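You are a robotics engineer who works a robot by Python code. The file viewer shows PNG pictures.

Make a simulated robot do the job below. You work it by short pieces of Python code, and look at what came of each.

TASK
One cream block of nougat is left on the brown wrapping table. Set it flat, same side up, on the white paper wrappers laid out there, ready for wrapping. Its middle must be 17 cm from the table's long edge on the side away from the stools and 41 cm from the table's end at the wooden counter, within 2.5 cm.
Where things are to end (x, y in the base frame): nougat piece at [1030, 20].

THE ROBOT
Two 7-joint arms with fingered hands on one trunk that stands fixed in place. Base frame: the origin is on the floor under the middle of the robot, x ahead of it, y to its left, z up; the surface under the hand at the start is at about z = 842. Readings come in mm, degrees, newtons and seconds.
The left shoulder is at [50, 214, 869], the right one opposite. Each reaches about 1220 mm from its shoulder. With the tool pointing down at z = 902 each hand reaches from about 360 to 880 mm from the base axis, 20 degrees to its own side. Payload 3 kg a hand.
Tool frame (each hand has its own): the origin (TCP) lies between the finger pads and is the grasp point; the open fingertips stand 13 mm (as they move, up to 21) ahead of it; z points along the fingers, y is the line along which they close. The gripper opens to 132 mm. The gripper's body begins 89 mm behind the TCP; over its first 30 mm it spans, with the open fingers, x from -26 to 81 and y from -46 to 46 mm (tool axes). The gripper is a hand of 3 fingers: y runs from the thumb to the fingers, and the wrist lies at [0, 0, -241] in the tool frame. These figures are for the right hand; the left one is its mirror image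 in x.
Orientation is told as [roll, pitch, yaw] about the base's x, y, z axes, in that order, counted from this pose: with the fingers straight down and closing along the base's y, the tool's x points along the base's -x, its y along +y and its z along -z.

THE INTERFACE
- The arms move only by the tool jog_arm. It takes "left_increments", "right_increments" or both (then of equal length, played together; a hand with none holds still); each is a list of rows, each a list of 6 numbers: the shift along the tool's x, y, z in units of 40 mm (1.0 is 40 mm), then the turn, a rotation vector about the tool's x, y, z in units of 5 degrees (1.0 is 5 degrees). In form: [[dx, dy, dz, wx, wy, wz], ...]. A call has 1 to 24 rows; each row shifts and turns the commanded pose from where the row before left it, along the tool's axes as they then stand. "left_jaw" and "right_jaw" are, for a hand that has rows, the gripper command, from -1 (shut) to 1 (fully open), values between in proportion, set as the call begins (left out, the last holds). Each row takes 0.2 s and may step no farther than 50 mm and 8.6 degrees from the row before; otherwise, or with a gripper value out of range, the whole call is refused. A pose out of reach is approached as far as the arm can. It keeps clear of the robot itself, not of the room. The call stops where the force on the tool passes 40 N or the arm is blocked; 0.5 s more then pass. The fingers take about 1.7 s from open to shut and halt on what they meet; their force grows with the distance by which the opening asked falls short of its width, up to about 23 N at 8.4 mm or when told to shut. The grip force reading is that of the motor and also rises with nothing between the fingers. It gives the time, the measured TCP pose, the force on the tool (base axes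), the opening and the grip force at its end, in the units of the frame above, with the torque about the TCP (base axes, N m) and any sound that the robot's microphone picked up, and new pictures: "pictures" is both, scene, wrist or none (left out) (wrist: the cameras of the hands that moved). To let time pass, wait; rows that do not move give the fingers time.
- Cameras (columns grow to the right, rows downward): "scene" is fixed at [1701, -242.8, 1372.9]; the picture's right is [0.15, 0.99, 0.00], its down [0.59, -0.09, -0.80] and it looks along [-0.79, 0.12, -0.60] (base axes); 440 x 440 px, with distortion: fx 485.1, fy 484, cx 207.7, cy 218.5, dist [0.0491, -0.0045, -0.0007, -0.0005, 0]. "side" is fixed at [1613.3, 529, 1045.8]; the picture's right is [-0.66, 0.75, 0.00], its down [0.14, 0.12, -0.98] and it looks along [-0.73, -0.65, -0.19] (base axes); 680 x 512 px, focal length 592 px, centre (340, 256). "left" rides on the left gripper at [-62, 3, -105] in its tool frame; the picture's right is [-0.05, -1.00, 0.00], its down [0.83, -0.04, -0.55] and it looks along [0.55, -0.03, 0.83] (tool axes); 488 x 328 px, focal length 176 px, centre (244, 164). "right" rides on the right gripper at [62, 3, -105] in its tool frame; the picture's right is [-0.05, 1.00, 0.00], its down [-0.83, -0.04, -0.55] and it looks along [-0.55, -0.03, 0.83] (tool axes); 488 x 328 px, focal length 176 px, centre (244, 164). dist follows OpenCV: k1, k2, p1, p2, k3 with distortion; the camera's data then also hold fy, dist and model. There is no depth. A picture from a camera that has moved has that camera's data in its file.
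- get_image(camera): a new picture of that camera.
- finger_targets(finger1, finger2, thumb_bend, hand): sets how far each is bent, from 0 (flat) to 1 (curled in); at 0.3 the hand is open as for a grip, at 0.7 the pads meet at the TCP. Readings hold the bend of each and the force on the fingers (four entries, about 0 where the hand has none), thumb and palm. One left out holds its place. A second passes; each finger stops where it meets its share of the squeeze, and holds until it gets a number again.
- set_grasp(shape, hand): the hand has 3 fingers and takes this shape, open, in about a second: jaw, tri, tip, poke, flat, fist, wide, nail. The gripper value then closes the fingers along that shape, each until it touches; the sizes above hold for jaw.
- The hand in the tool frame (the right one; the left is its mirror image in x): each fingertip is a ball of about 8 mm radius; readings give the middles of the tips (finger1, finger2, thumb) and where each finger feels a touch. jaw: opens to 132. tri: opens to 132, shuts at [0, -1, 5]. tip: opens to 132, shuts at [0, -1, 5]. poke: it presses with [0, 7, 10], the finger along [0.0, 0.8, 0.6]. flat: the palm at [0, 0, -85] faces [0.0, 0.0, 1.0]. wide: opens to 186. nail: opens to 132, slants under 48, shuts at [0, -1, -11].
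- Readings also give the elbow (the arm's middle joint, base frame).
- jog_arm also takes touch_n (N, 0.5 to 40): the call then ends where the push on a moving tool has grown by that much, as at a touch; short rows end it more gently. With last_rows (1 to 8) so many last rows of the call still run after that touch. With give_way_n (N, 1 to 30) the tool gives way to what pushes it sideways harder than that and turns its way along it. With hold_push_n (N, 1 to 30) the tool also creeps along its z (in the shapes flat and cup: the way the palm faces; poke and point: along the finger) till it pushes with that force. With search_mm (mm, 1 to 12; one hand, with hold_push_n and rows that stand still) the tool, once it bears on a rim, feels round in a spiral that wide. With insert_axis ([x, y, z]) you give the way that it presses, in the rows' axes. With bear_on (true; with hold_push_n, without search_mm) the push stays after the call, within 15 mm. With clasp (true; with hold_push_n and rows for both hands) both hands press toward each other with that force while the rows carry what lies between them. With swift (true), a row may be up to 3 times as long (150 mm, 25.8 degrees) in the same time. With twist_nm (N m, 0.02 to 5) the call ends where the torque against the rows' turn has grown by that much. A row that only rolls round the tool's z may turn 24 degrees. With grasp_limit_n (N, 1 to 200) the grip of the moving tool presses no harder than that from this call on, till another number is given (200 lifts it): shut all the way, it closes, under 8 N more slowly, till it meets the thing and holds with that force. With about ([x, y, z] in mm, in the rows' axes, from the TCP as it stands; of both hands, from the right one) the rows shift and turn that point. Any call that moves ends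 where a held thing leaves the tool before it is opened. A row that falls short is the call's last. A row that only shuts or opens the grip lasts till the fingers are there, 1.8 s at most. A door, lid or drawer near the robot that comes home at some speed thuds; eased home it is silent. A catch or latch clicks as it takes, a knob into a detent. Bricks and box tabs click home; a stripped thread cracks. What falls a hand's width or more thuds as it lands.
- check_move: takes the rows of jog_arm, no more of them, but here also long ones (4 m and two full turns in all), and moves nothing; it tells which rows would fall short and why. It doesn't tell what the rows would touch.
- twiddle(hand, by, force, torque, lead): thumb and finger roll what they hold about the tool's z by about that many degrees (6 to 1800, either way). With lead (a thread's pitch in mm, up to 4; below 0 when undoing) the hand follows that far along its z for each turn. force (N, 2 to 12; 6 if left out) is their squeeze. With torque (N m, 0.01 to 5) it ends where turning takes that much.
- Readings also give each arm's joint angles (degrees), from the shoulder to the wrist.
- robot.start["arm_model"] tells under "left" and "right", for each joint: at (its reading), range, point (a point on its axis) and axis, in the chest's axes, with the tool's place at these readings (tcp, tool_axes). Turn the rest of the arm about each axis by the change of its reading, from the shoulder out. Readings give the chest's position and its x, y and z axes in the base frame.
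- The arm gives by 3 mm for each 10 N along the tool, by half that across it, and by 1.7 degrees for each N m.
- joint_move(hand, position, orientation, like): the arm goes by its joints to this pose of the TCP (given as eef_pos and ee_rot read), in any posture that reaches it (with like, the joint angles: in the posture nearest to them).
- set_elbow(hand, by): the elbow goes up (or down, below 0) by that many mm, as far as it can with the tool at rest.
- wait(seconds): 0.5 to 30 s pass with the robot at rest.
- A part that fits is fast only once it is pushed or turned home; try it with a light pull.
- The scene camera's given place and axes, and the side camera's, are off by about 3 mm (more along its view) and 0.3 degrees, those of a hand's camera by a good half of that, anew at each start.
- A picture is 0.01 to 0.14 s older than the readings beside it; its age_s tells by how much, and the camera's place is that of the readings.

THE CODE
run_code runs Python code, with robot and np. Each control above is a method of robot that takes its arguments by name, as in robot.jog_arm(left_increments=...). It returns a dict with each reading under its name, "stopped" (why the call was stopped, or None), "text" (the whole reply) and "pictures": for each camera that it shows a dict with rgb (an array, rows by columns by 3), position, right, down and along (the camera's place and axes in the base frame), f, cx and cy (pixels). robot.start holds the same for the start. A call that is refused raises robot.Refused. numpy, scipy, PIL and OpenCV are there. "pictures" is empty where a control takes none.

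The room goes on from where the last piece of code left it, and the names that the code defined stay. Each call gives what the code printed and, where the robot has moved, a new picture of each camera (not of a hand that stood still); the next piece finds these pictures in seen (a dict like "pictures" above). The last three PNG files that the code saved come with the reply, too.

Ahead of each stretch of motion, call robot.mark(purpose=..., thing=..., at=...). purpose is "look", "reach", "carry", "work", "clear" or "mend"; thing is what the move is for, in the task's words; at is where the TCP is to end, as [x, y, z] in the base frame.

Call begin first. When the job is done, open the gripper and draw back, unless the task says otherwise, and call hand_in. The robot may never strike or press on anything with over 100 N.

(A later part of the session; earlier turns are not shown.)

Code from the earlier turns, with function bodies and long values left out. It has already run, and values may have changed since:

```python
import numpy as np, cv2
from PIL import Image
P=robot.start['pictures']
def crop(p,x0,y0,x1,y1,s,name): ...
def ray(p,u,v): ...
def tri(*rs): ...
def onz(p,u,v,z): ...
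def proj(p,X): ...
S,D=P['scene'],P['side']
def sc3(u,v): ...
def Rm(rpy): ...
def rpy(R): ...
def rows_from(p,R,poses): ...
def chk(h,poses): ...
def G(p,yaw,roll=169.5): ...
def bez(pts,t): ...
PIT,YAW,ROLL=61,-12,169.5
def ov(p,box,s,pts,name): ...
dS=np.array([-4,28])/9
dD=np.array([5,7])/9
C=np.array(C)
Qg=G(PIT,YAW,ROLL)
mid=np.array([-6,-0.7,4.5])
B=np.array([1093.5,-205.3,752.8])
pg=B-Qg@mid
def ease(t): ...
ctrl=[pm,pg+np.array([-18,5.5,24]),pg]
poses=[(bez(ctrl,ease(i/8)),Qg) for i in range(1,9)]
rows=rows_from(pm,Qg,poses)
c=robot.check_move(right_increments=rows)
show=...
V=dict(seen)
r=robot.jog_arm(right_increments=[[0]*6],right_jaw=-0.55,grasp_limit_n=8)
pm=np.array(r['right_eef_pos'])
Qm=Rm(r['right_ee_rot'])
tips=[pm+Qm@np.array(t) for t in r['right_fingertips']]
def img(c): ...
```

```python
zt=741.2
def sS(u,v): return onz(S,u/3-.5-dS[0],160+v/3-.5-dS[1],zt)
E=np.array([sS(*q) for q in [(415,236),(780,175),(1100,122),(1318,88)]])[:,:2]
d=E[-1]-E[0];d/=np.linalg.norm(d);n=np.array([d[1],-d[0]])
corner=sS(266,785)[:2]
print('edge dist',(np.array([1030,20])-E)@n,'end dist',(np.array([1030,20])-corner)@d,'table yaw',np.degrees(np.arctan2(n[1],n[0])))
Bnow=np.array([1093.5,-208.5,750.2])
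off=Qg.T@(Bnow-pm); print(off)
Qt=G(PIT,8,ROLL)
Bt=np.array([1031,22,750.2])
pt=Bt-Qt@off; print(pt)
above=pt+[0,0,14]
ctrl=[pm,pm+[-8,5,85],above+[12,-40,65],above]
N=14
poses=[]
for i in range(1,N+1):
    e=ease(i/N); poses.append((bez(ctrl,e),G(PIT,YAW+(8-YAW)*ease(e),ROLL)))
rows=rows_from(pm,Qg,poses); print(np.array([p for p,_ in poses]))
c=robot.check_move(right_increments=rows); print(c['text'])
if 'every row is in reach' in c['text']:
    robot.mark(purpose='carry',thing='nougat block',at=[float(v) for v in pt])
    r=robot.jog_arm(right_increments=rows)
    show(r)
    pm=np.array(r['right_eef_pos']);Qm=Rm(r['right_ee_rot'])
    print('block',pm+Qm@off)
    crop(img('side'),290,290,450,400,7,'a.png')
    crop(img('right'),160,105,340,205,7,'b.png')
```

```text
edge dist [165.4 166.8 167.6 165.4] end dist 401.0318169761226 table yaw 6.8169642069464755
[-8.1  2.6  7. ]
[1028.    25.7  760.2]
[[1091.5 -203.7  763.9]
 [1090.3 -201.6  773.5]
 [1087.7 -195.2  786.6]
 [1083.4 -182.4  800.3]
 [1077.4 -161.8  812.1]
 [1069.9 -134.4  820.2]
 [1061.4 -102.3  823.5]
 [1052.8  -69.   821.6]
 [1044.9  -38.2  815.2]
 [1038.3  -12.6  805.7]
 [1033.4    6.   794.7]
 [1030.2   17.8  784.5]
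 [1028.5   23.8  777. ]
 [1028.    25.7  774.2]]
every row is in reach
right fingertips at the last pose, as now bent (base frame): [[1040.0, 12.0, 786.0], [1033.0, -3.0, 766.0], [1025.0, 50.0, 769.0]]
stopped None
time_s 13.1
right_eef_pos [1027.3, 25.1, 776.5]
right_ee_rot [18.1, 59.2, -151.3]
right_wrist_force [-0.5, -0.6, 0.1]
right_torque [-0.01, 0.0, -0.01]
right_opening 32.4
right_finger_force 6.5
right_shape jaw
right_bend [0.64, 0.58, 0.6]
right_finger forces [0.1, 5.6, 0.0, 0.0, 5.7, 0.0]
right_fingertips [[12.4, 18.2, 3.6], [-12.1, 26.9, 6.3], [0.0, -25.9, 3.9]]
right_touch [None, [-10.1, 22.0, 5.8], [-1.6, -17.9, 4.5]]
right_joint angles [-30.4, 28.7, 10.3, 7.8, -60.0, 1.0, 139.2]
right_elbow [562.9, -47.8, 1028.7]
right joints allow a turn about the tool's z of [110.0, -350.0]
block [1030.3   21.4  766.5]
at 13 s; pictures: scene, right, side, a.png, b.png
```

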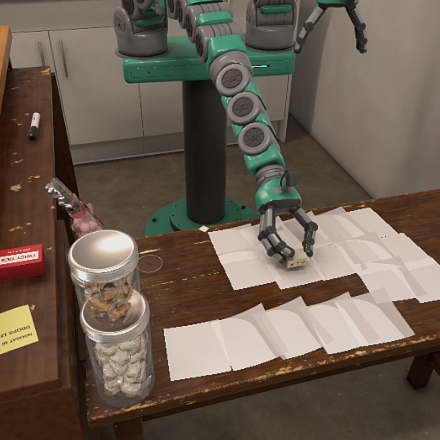

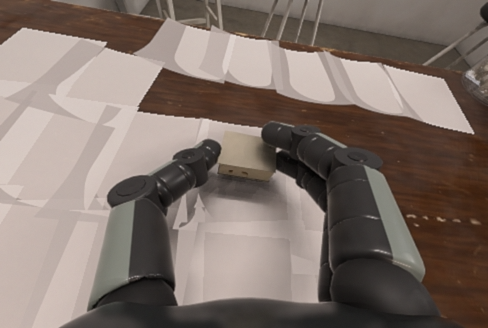

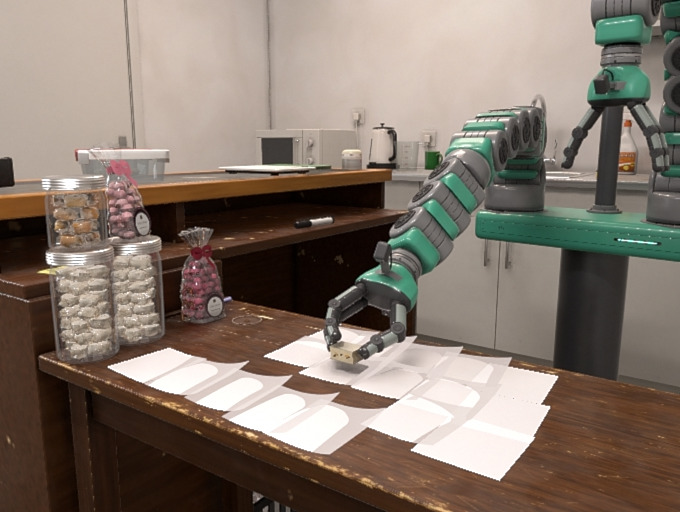

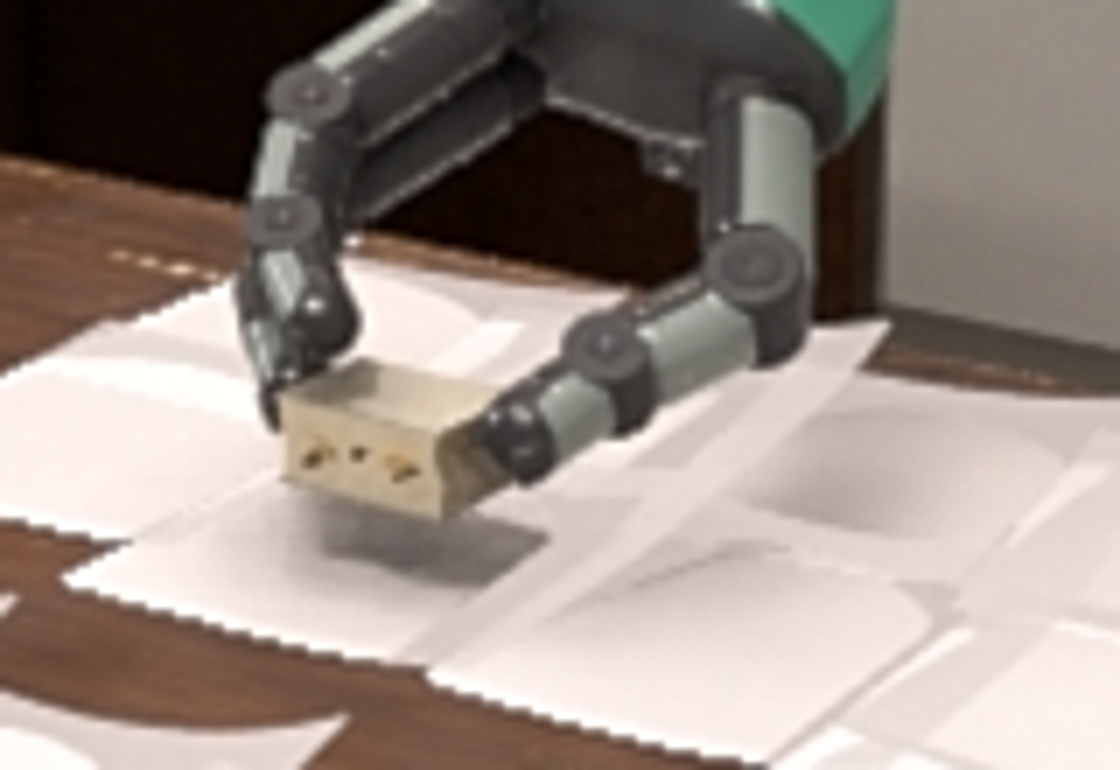

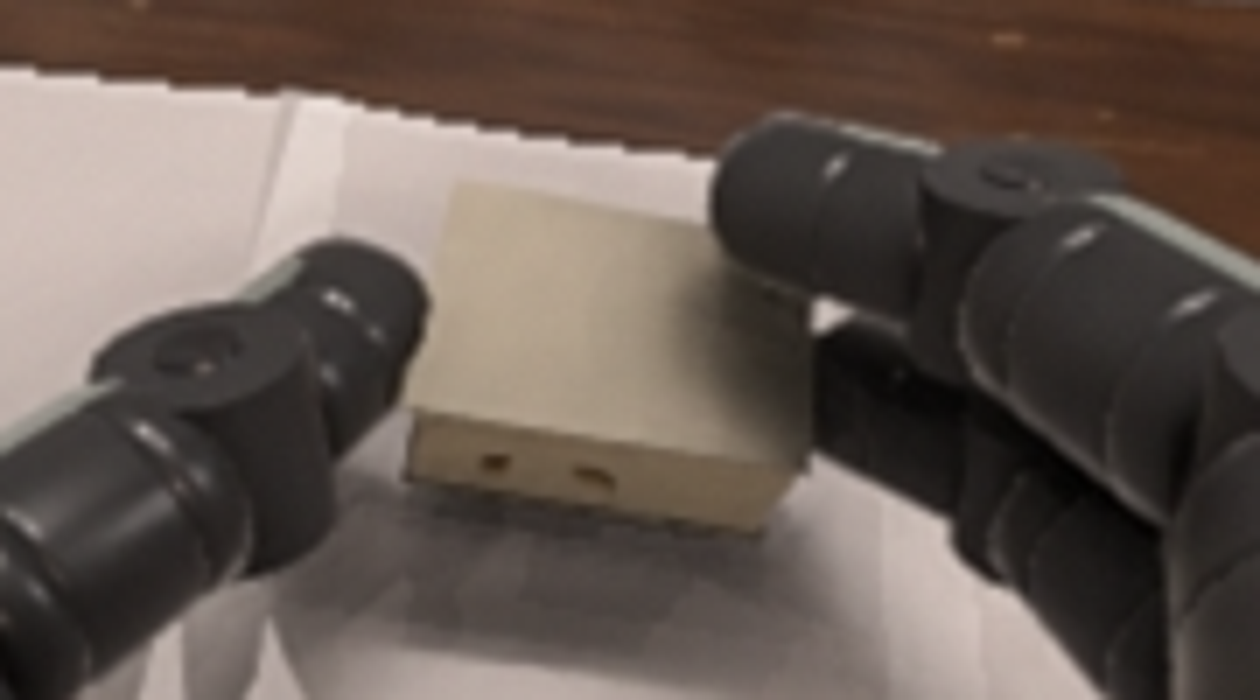

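```python
robot.mark(purpose='carry',thing='nougat block',at=[1028.5,27.0,760.2])
steps=[(0.5,0.8,-4.5),(0.5,0.7,-4.5),(0,0,-3),(0,0,-2),(0,0,-1.5),(0,0,-1.5),(0,0,-1)]
rows=[list(Qt.T@np.array(s)/40)+[0,0,0] for s in steps]
r=robot.jog_arm(right_increments=rows,touch_n=2.0)
show(r)
pm=np.array(r['right_eef_pos']);Qm=Rm(r['right_ee_rot'])
print('block',pm+Qm@off)
crop(img('side'),290,290,450,400,7,'a.png')
crop(img('right'),160,105,340,205,7,'b.png')
```

```text
stopped stopped in row 7 (right hand): the force on the tool changed by as much as was asked; the commanded pose now lies on the row's line, as far along as the tool got
time_s 15.0
right_eef_pos [1027.7, 28.0, 761.2]
right_ee_rot [18.3, 59.3, -151.3]
right_wrist_force [-0.1, 0.5, 0.5]
right_torque [-0.02, 0.0, -0.03]
right_opening 32.1
right_finger_force 7.0
right_shape jaw
right_bend [0.64, 0.58, 0.6]
right_finger forces [0.1, 5.7, 0.0, 0.0, 5.8, 0.0]
right_fingertips [[12.4, 18.2, 3.6], [-12.3, 27.2, 4.1], [0.0, -25.9, 3.9]]
right_touch [None, [-9.8, 21.6, 6.8], [-2.4, -17.7, 4.1]]
right_joint angles [-31.1, 29.4, 10.6, 7.3, -59.1, 0.9, 139.0]
right_elbow [563.8, -43.3, 1017.4]
right joints allow a turn about the tool's z of [110.0, -360.0]
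block [1030.7   24.3  751.2]
at 15 s; pictures: scene, right, side, a.png, b.png
```

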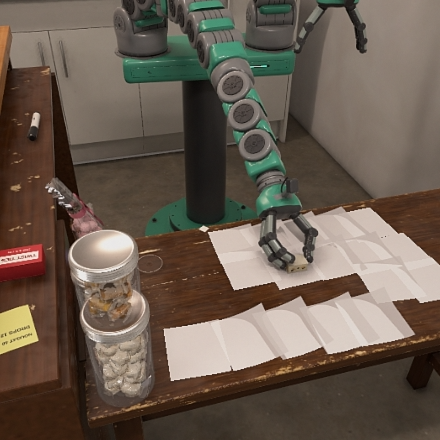

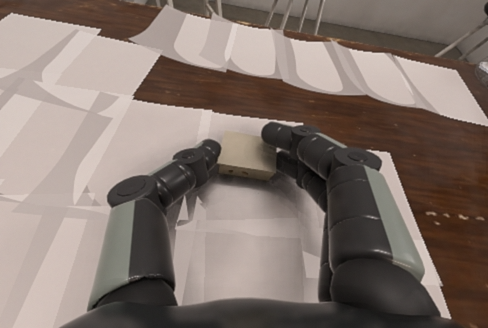

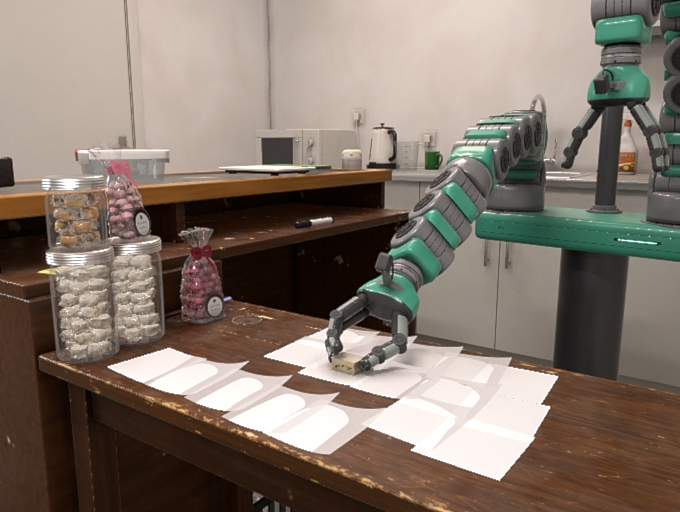

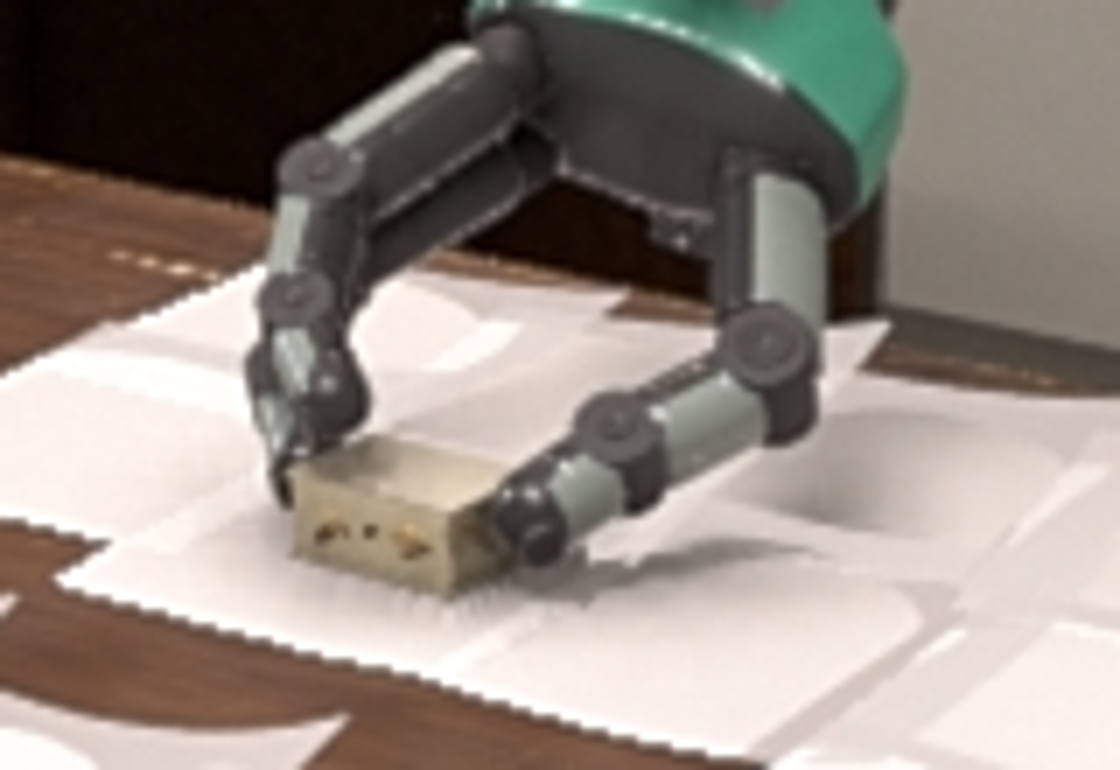

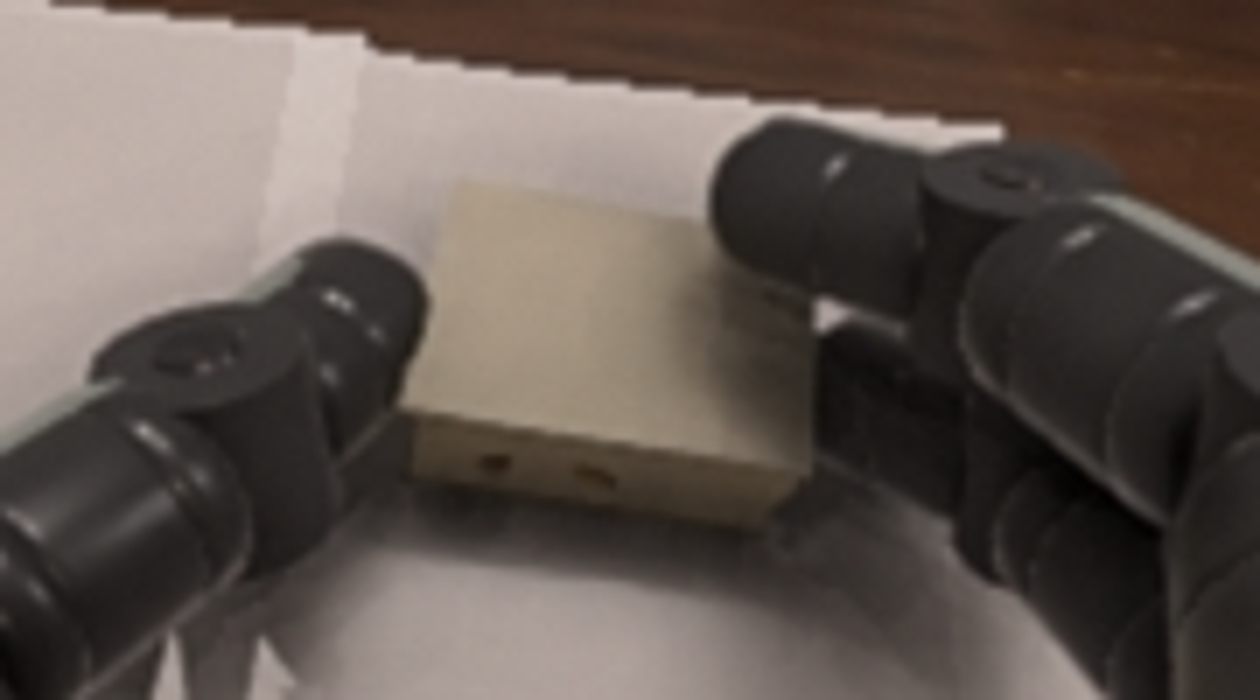

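```python
end=pm+np.array([-110,-15,130.])
ctrl=[pm,pm+[-15,-2,65],end]
poses=[(bez(ctrl,ease(i/9)),Qt) for i in range(1,10)]
rows=rows_from(pm,Qt,poses)
c=robot.check_move(right_increments=rows); print(c['text'])
robot.mark(purpose='clear',thing='nougat block',at=[float(v) for v in end])
r=robot.jog_arm(right_increments=[[0]*6],right_jaw=-0.12)
print(r['right_opening'],r['right_finger forces'],r['stopped'])
if r['right_opening']>52 and 'every row is in reach' in c['text']:
    r=robot.jog_arm(right_increments=rows)
show(r)
F={k:img(k) for k in('scene','side','right')}
crop(F['side'],320,335,380,395,14,'a.png')
crop(F['scene'],270,235,330,295,14,'b.png')
```

```text
every row is in reach
right fingertips at the last pose, as now bent (base frame): [[931.0, -2.0, 901.0], [923.0, -15.0, 881.0], [915.0, 37.0, 884.0]]
57.2 [0.0, 0.0, 0.0, 0.1, 0.1, 0.0] None
stopped None
time_s 19.4
right_eef_pos [918.5, 16.0, 890.4]
right_ee_rot [18.4, 59.5, -151.4]
right_wrist_force [-0.2, 0.2, -1.0]
right_torque [0.0, -0.02, -0.03]
right_opening 58.0
right_finger_force 0.0
right_shape jaw
right_bend [0.52, 0.52, 0.53]
right_finger forces [0.0, 0.1, 0.0, 0.0, 0.1, 0.1]
right_fingertips [[12.4, 36.1, 5.0], [-12.4, 37.3, 4.9], [0.6, -38.3, 4.3]]
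right_joint angles [-63.2, 17.7, 35.8, 12.3, -127.4, 3.0, 171.5]
right_elbow [461.5, -83.2, 1146.4]
right joints allow a turn about the tool's z of [0.0, -360.0]
at 19 s; pictures: scene, right, side, a.png, b.png
```

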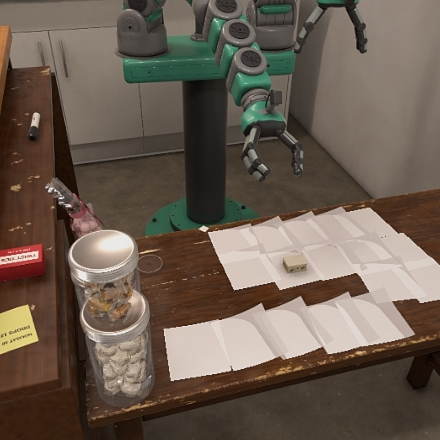

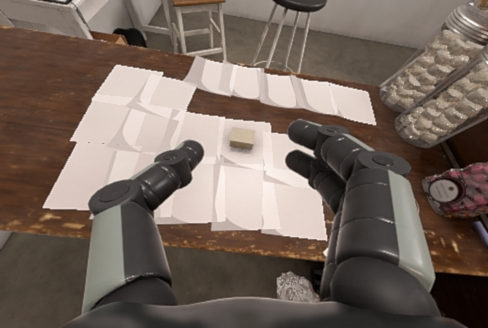

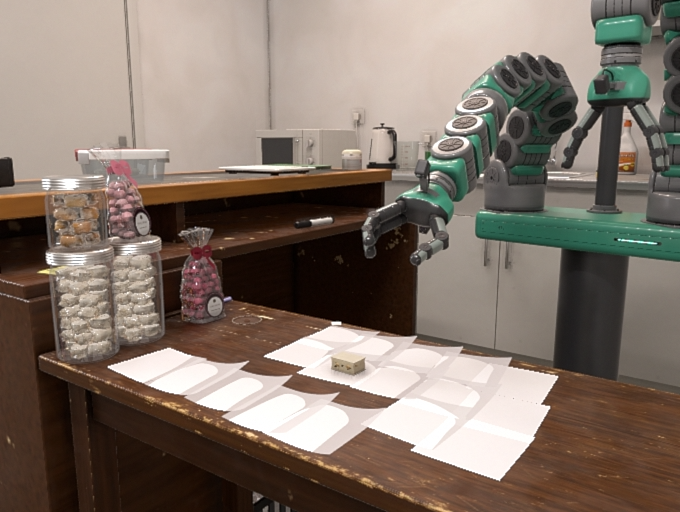

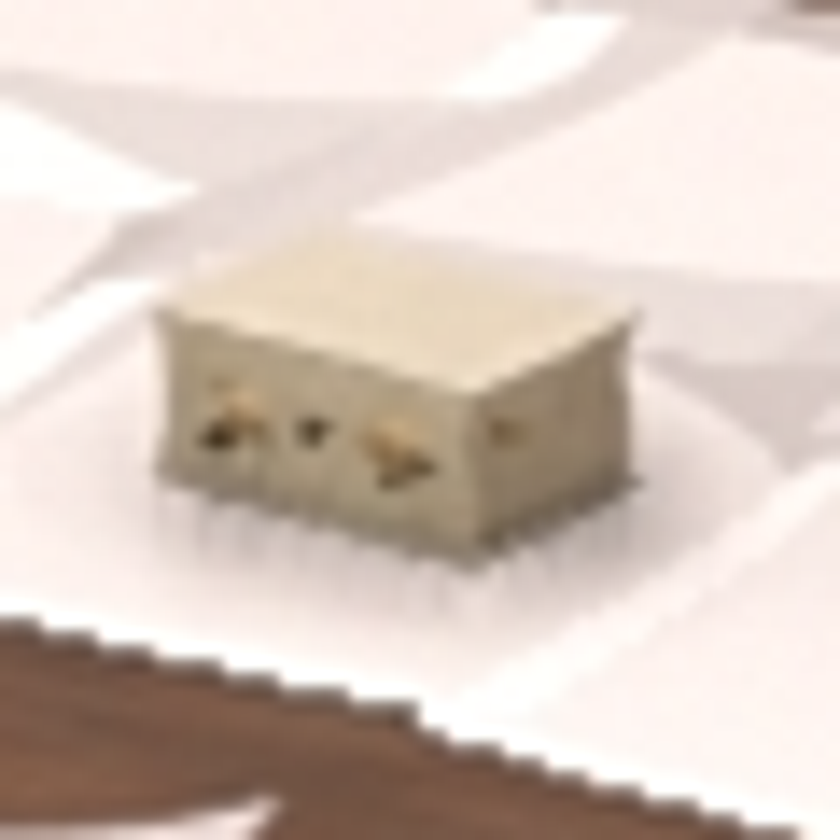

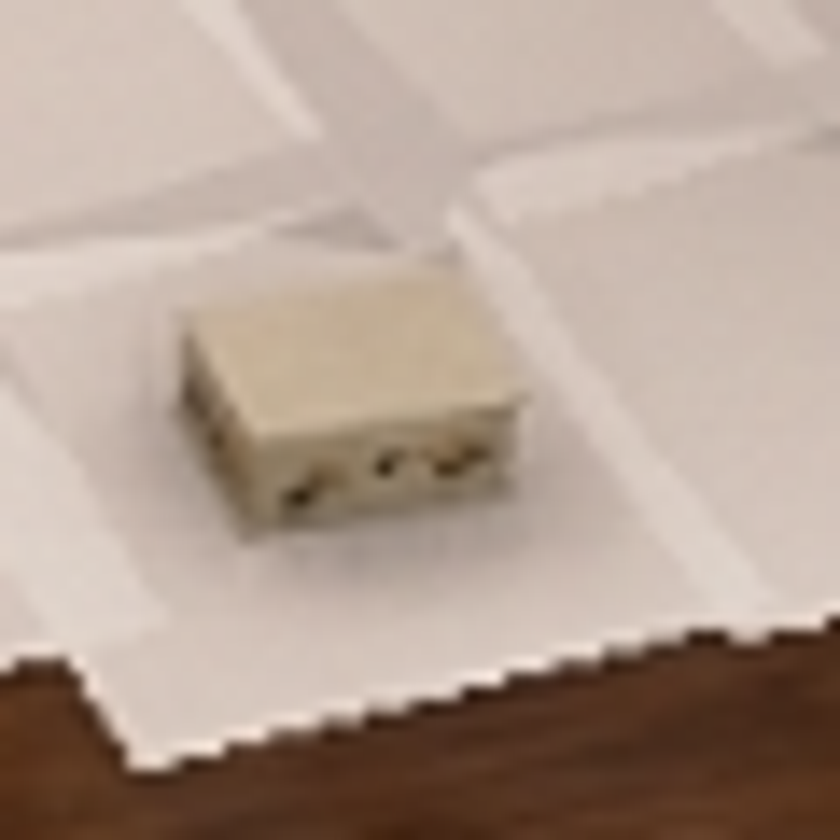

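```python
K=[]
for a,b in zip([(255,442),(530,397),(450,265),(180,312)],[(152,308),(473,395),(642,310),(320,232)]):
    X,e=tri(ray(S,270+a[0]/14-.5-dS[0],235+a[1]/14-.5-dS[1]),ray(D,320+b[0]/14-.5-dD[0],335+b[1]/14-.5-dD[1]));K.append(X);print(X,np.array(e))
m=np.mean(K,0);print('middle',m,'edge',((m[:2]-E)@n).mean(),'end',(m[:2]-corner)@d)
Image.fromarray(np.vstack([P['side']['rgb'][140:500],F['side']['rgb'][140:500]])).resize((1020,1080)).save('a.png')
```

```text
[1047.     6.1  759.6] [0.2 0.2]
[1044.2   45.1  760. ] [0. 0.]
[1016.    42.7  760. ] [0. 0.]
[1019.3    3.5  759.3] [0.2 0.2]
middle [1031.6   24.3  759.7] edge 168.4451239441217 end 405.1505060463773
at 19 s; pictures: a.png
```

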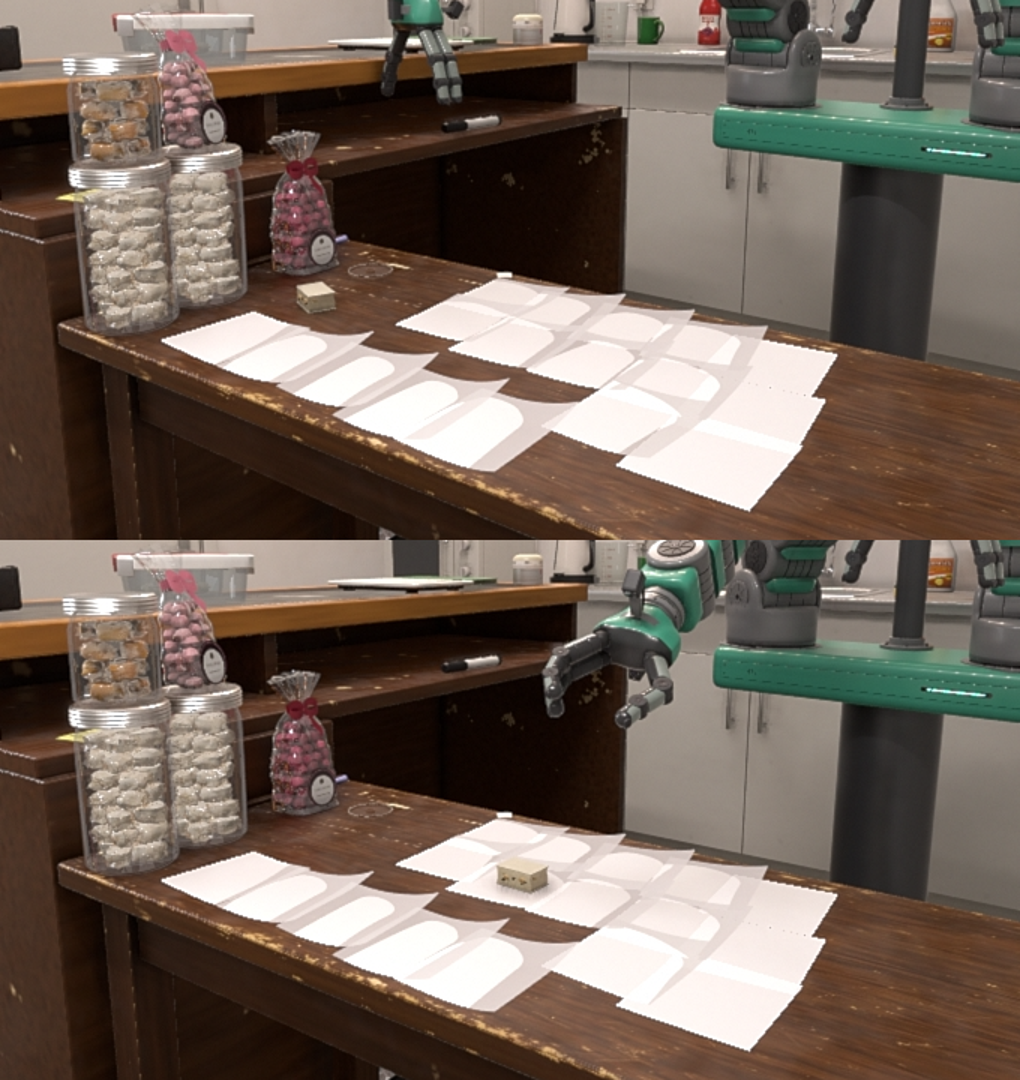

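Request:
hand_in()

```text
Handed in.
```

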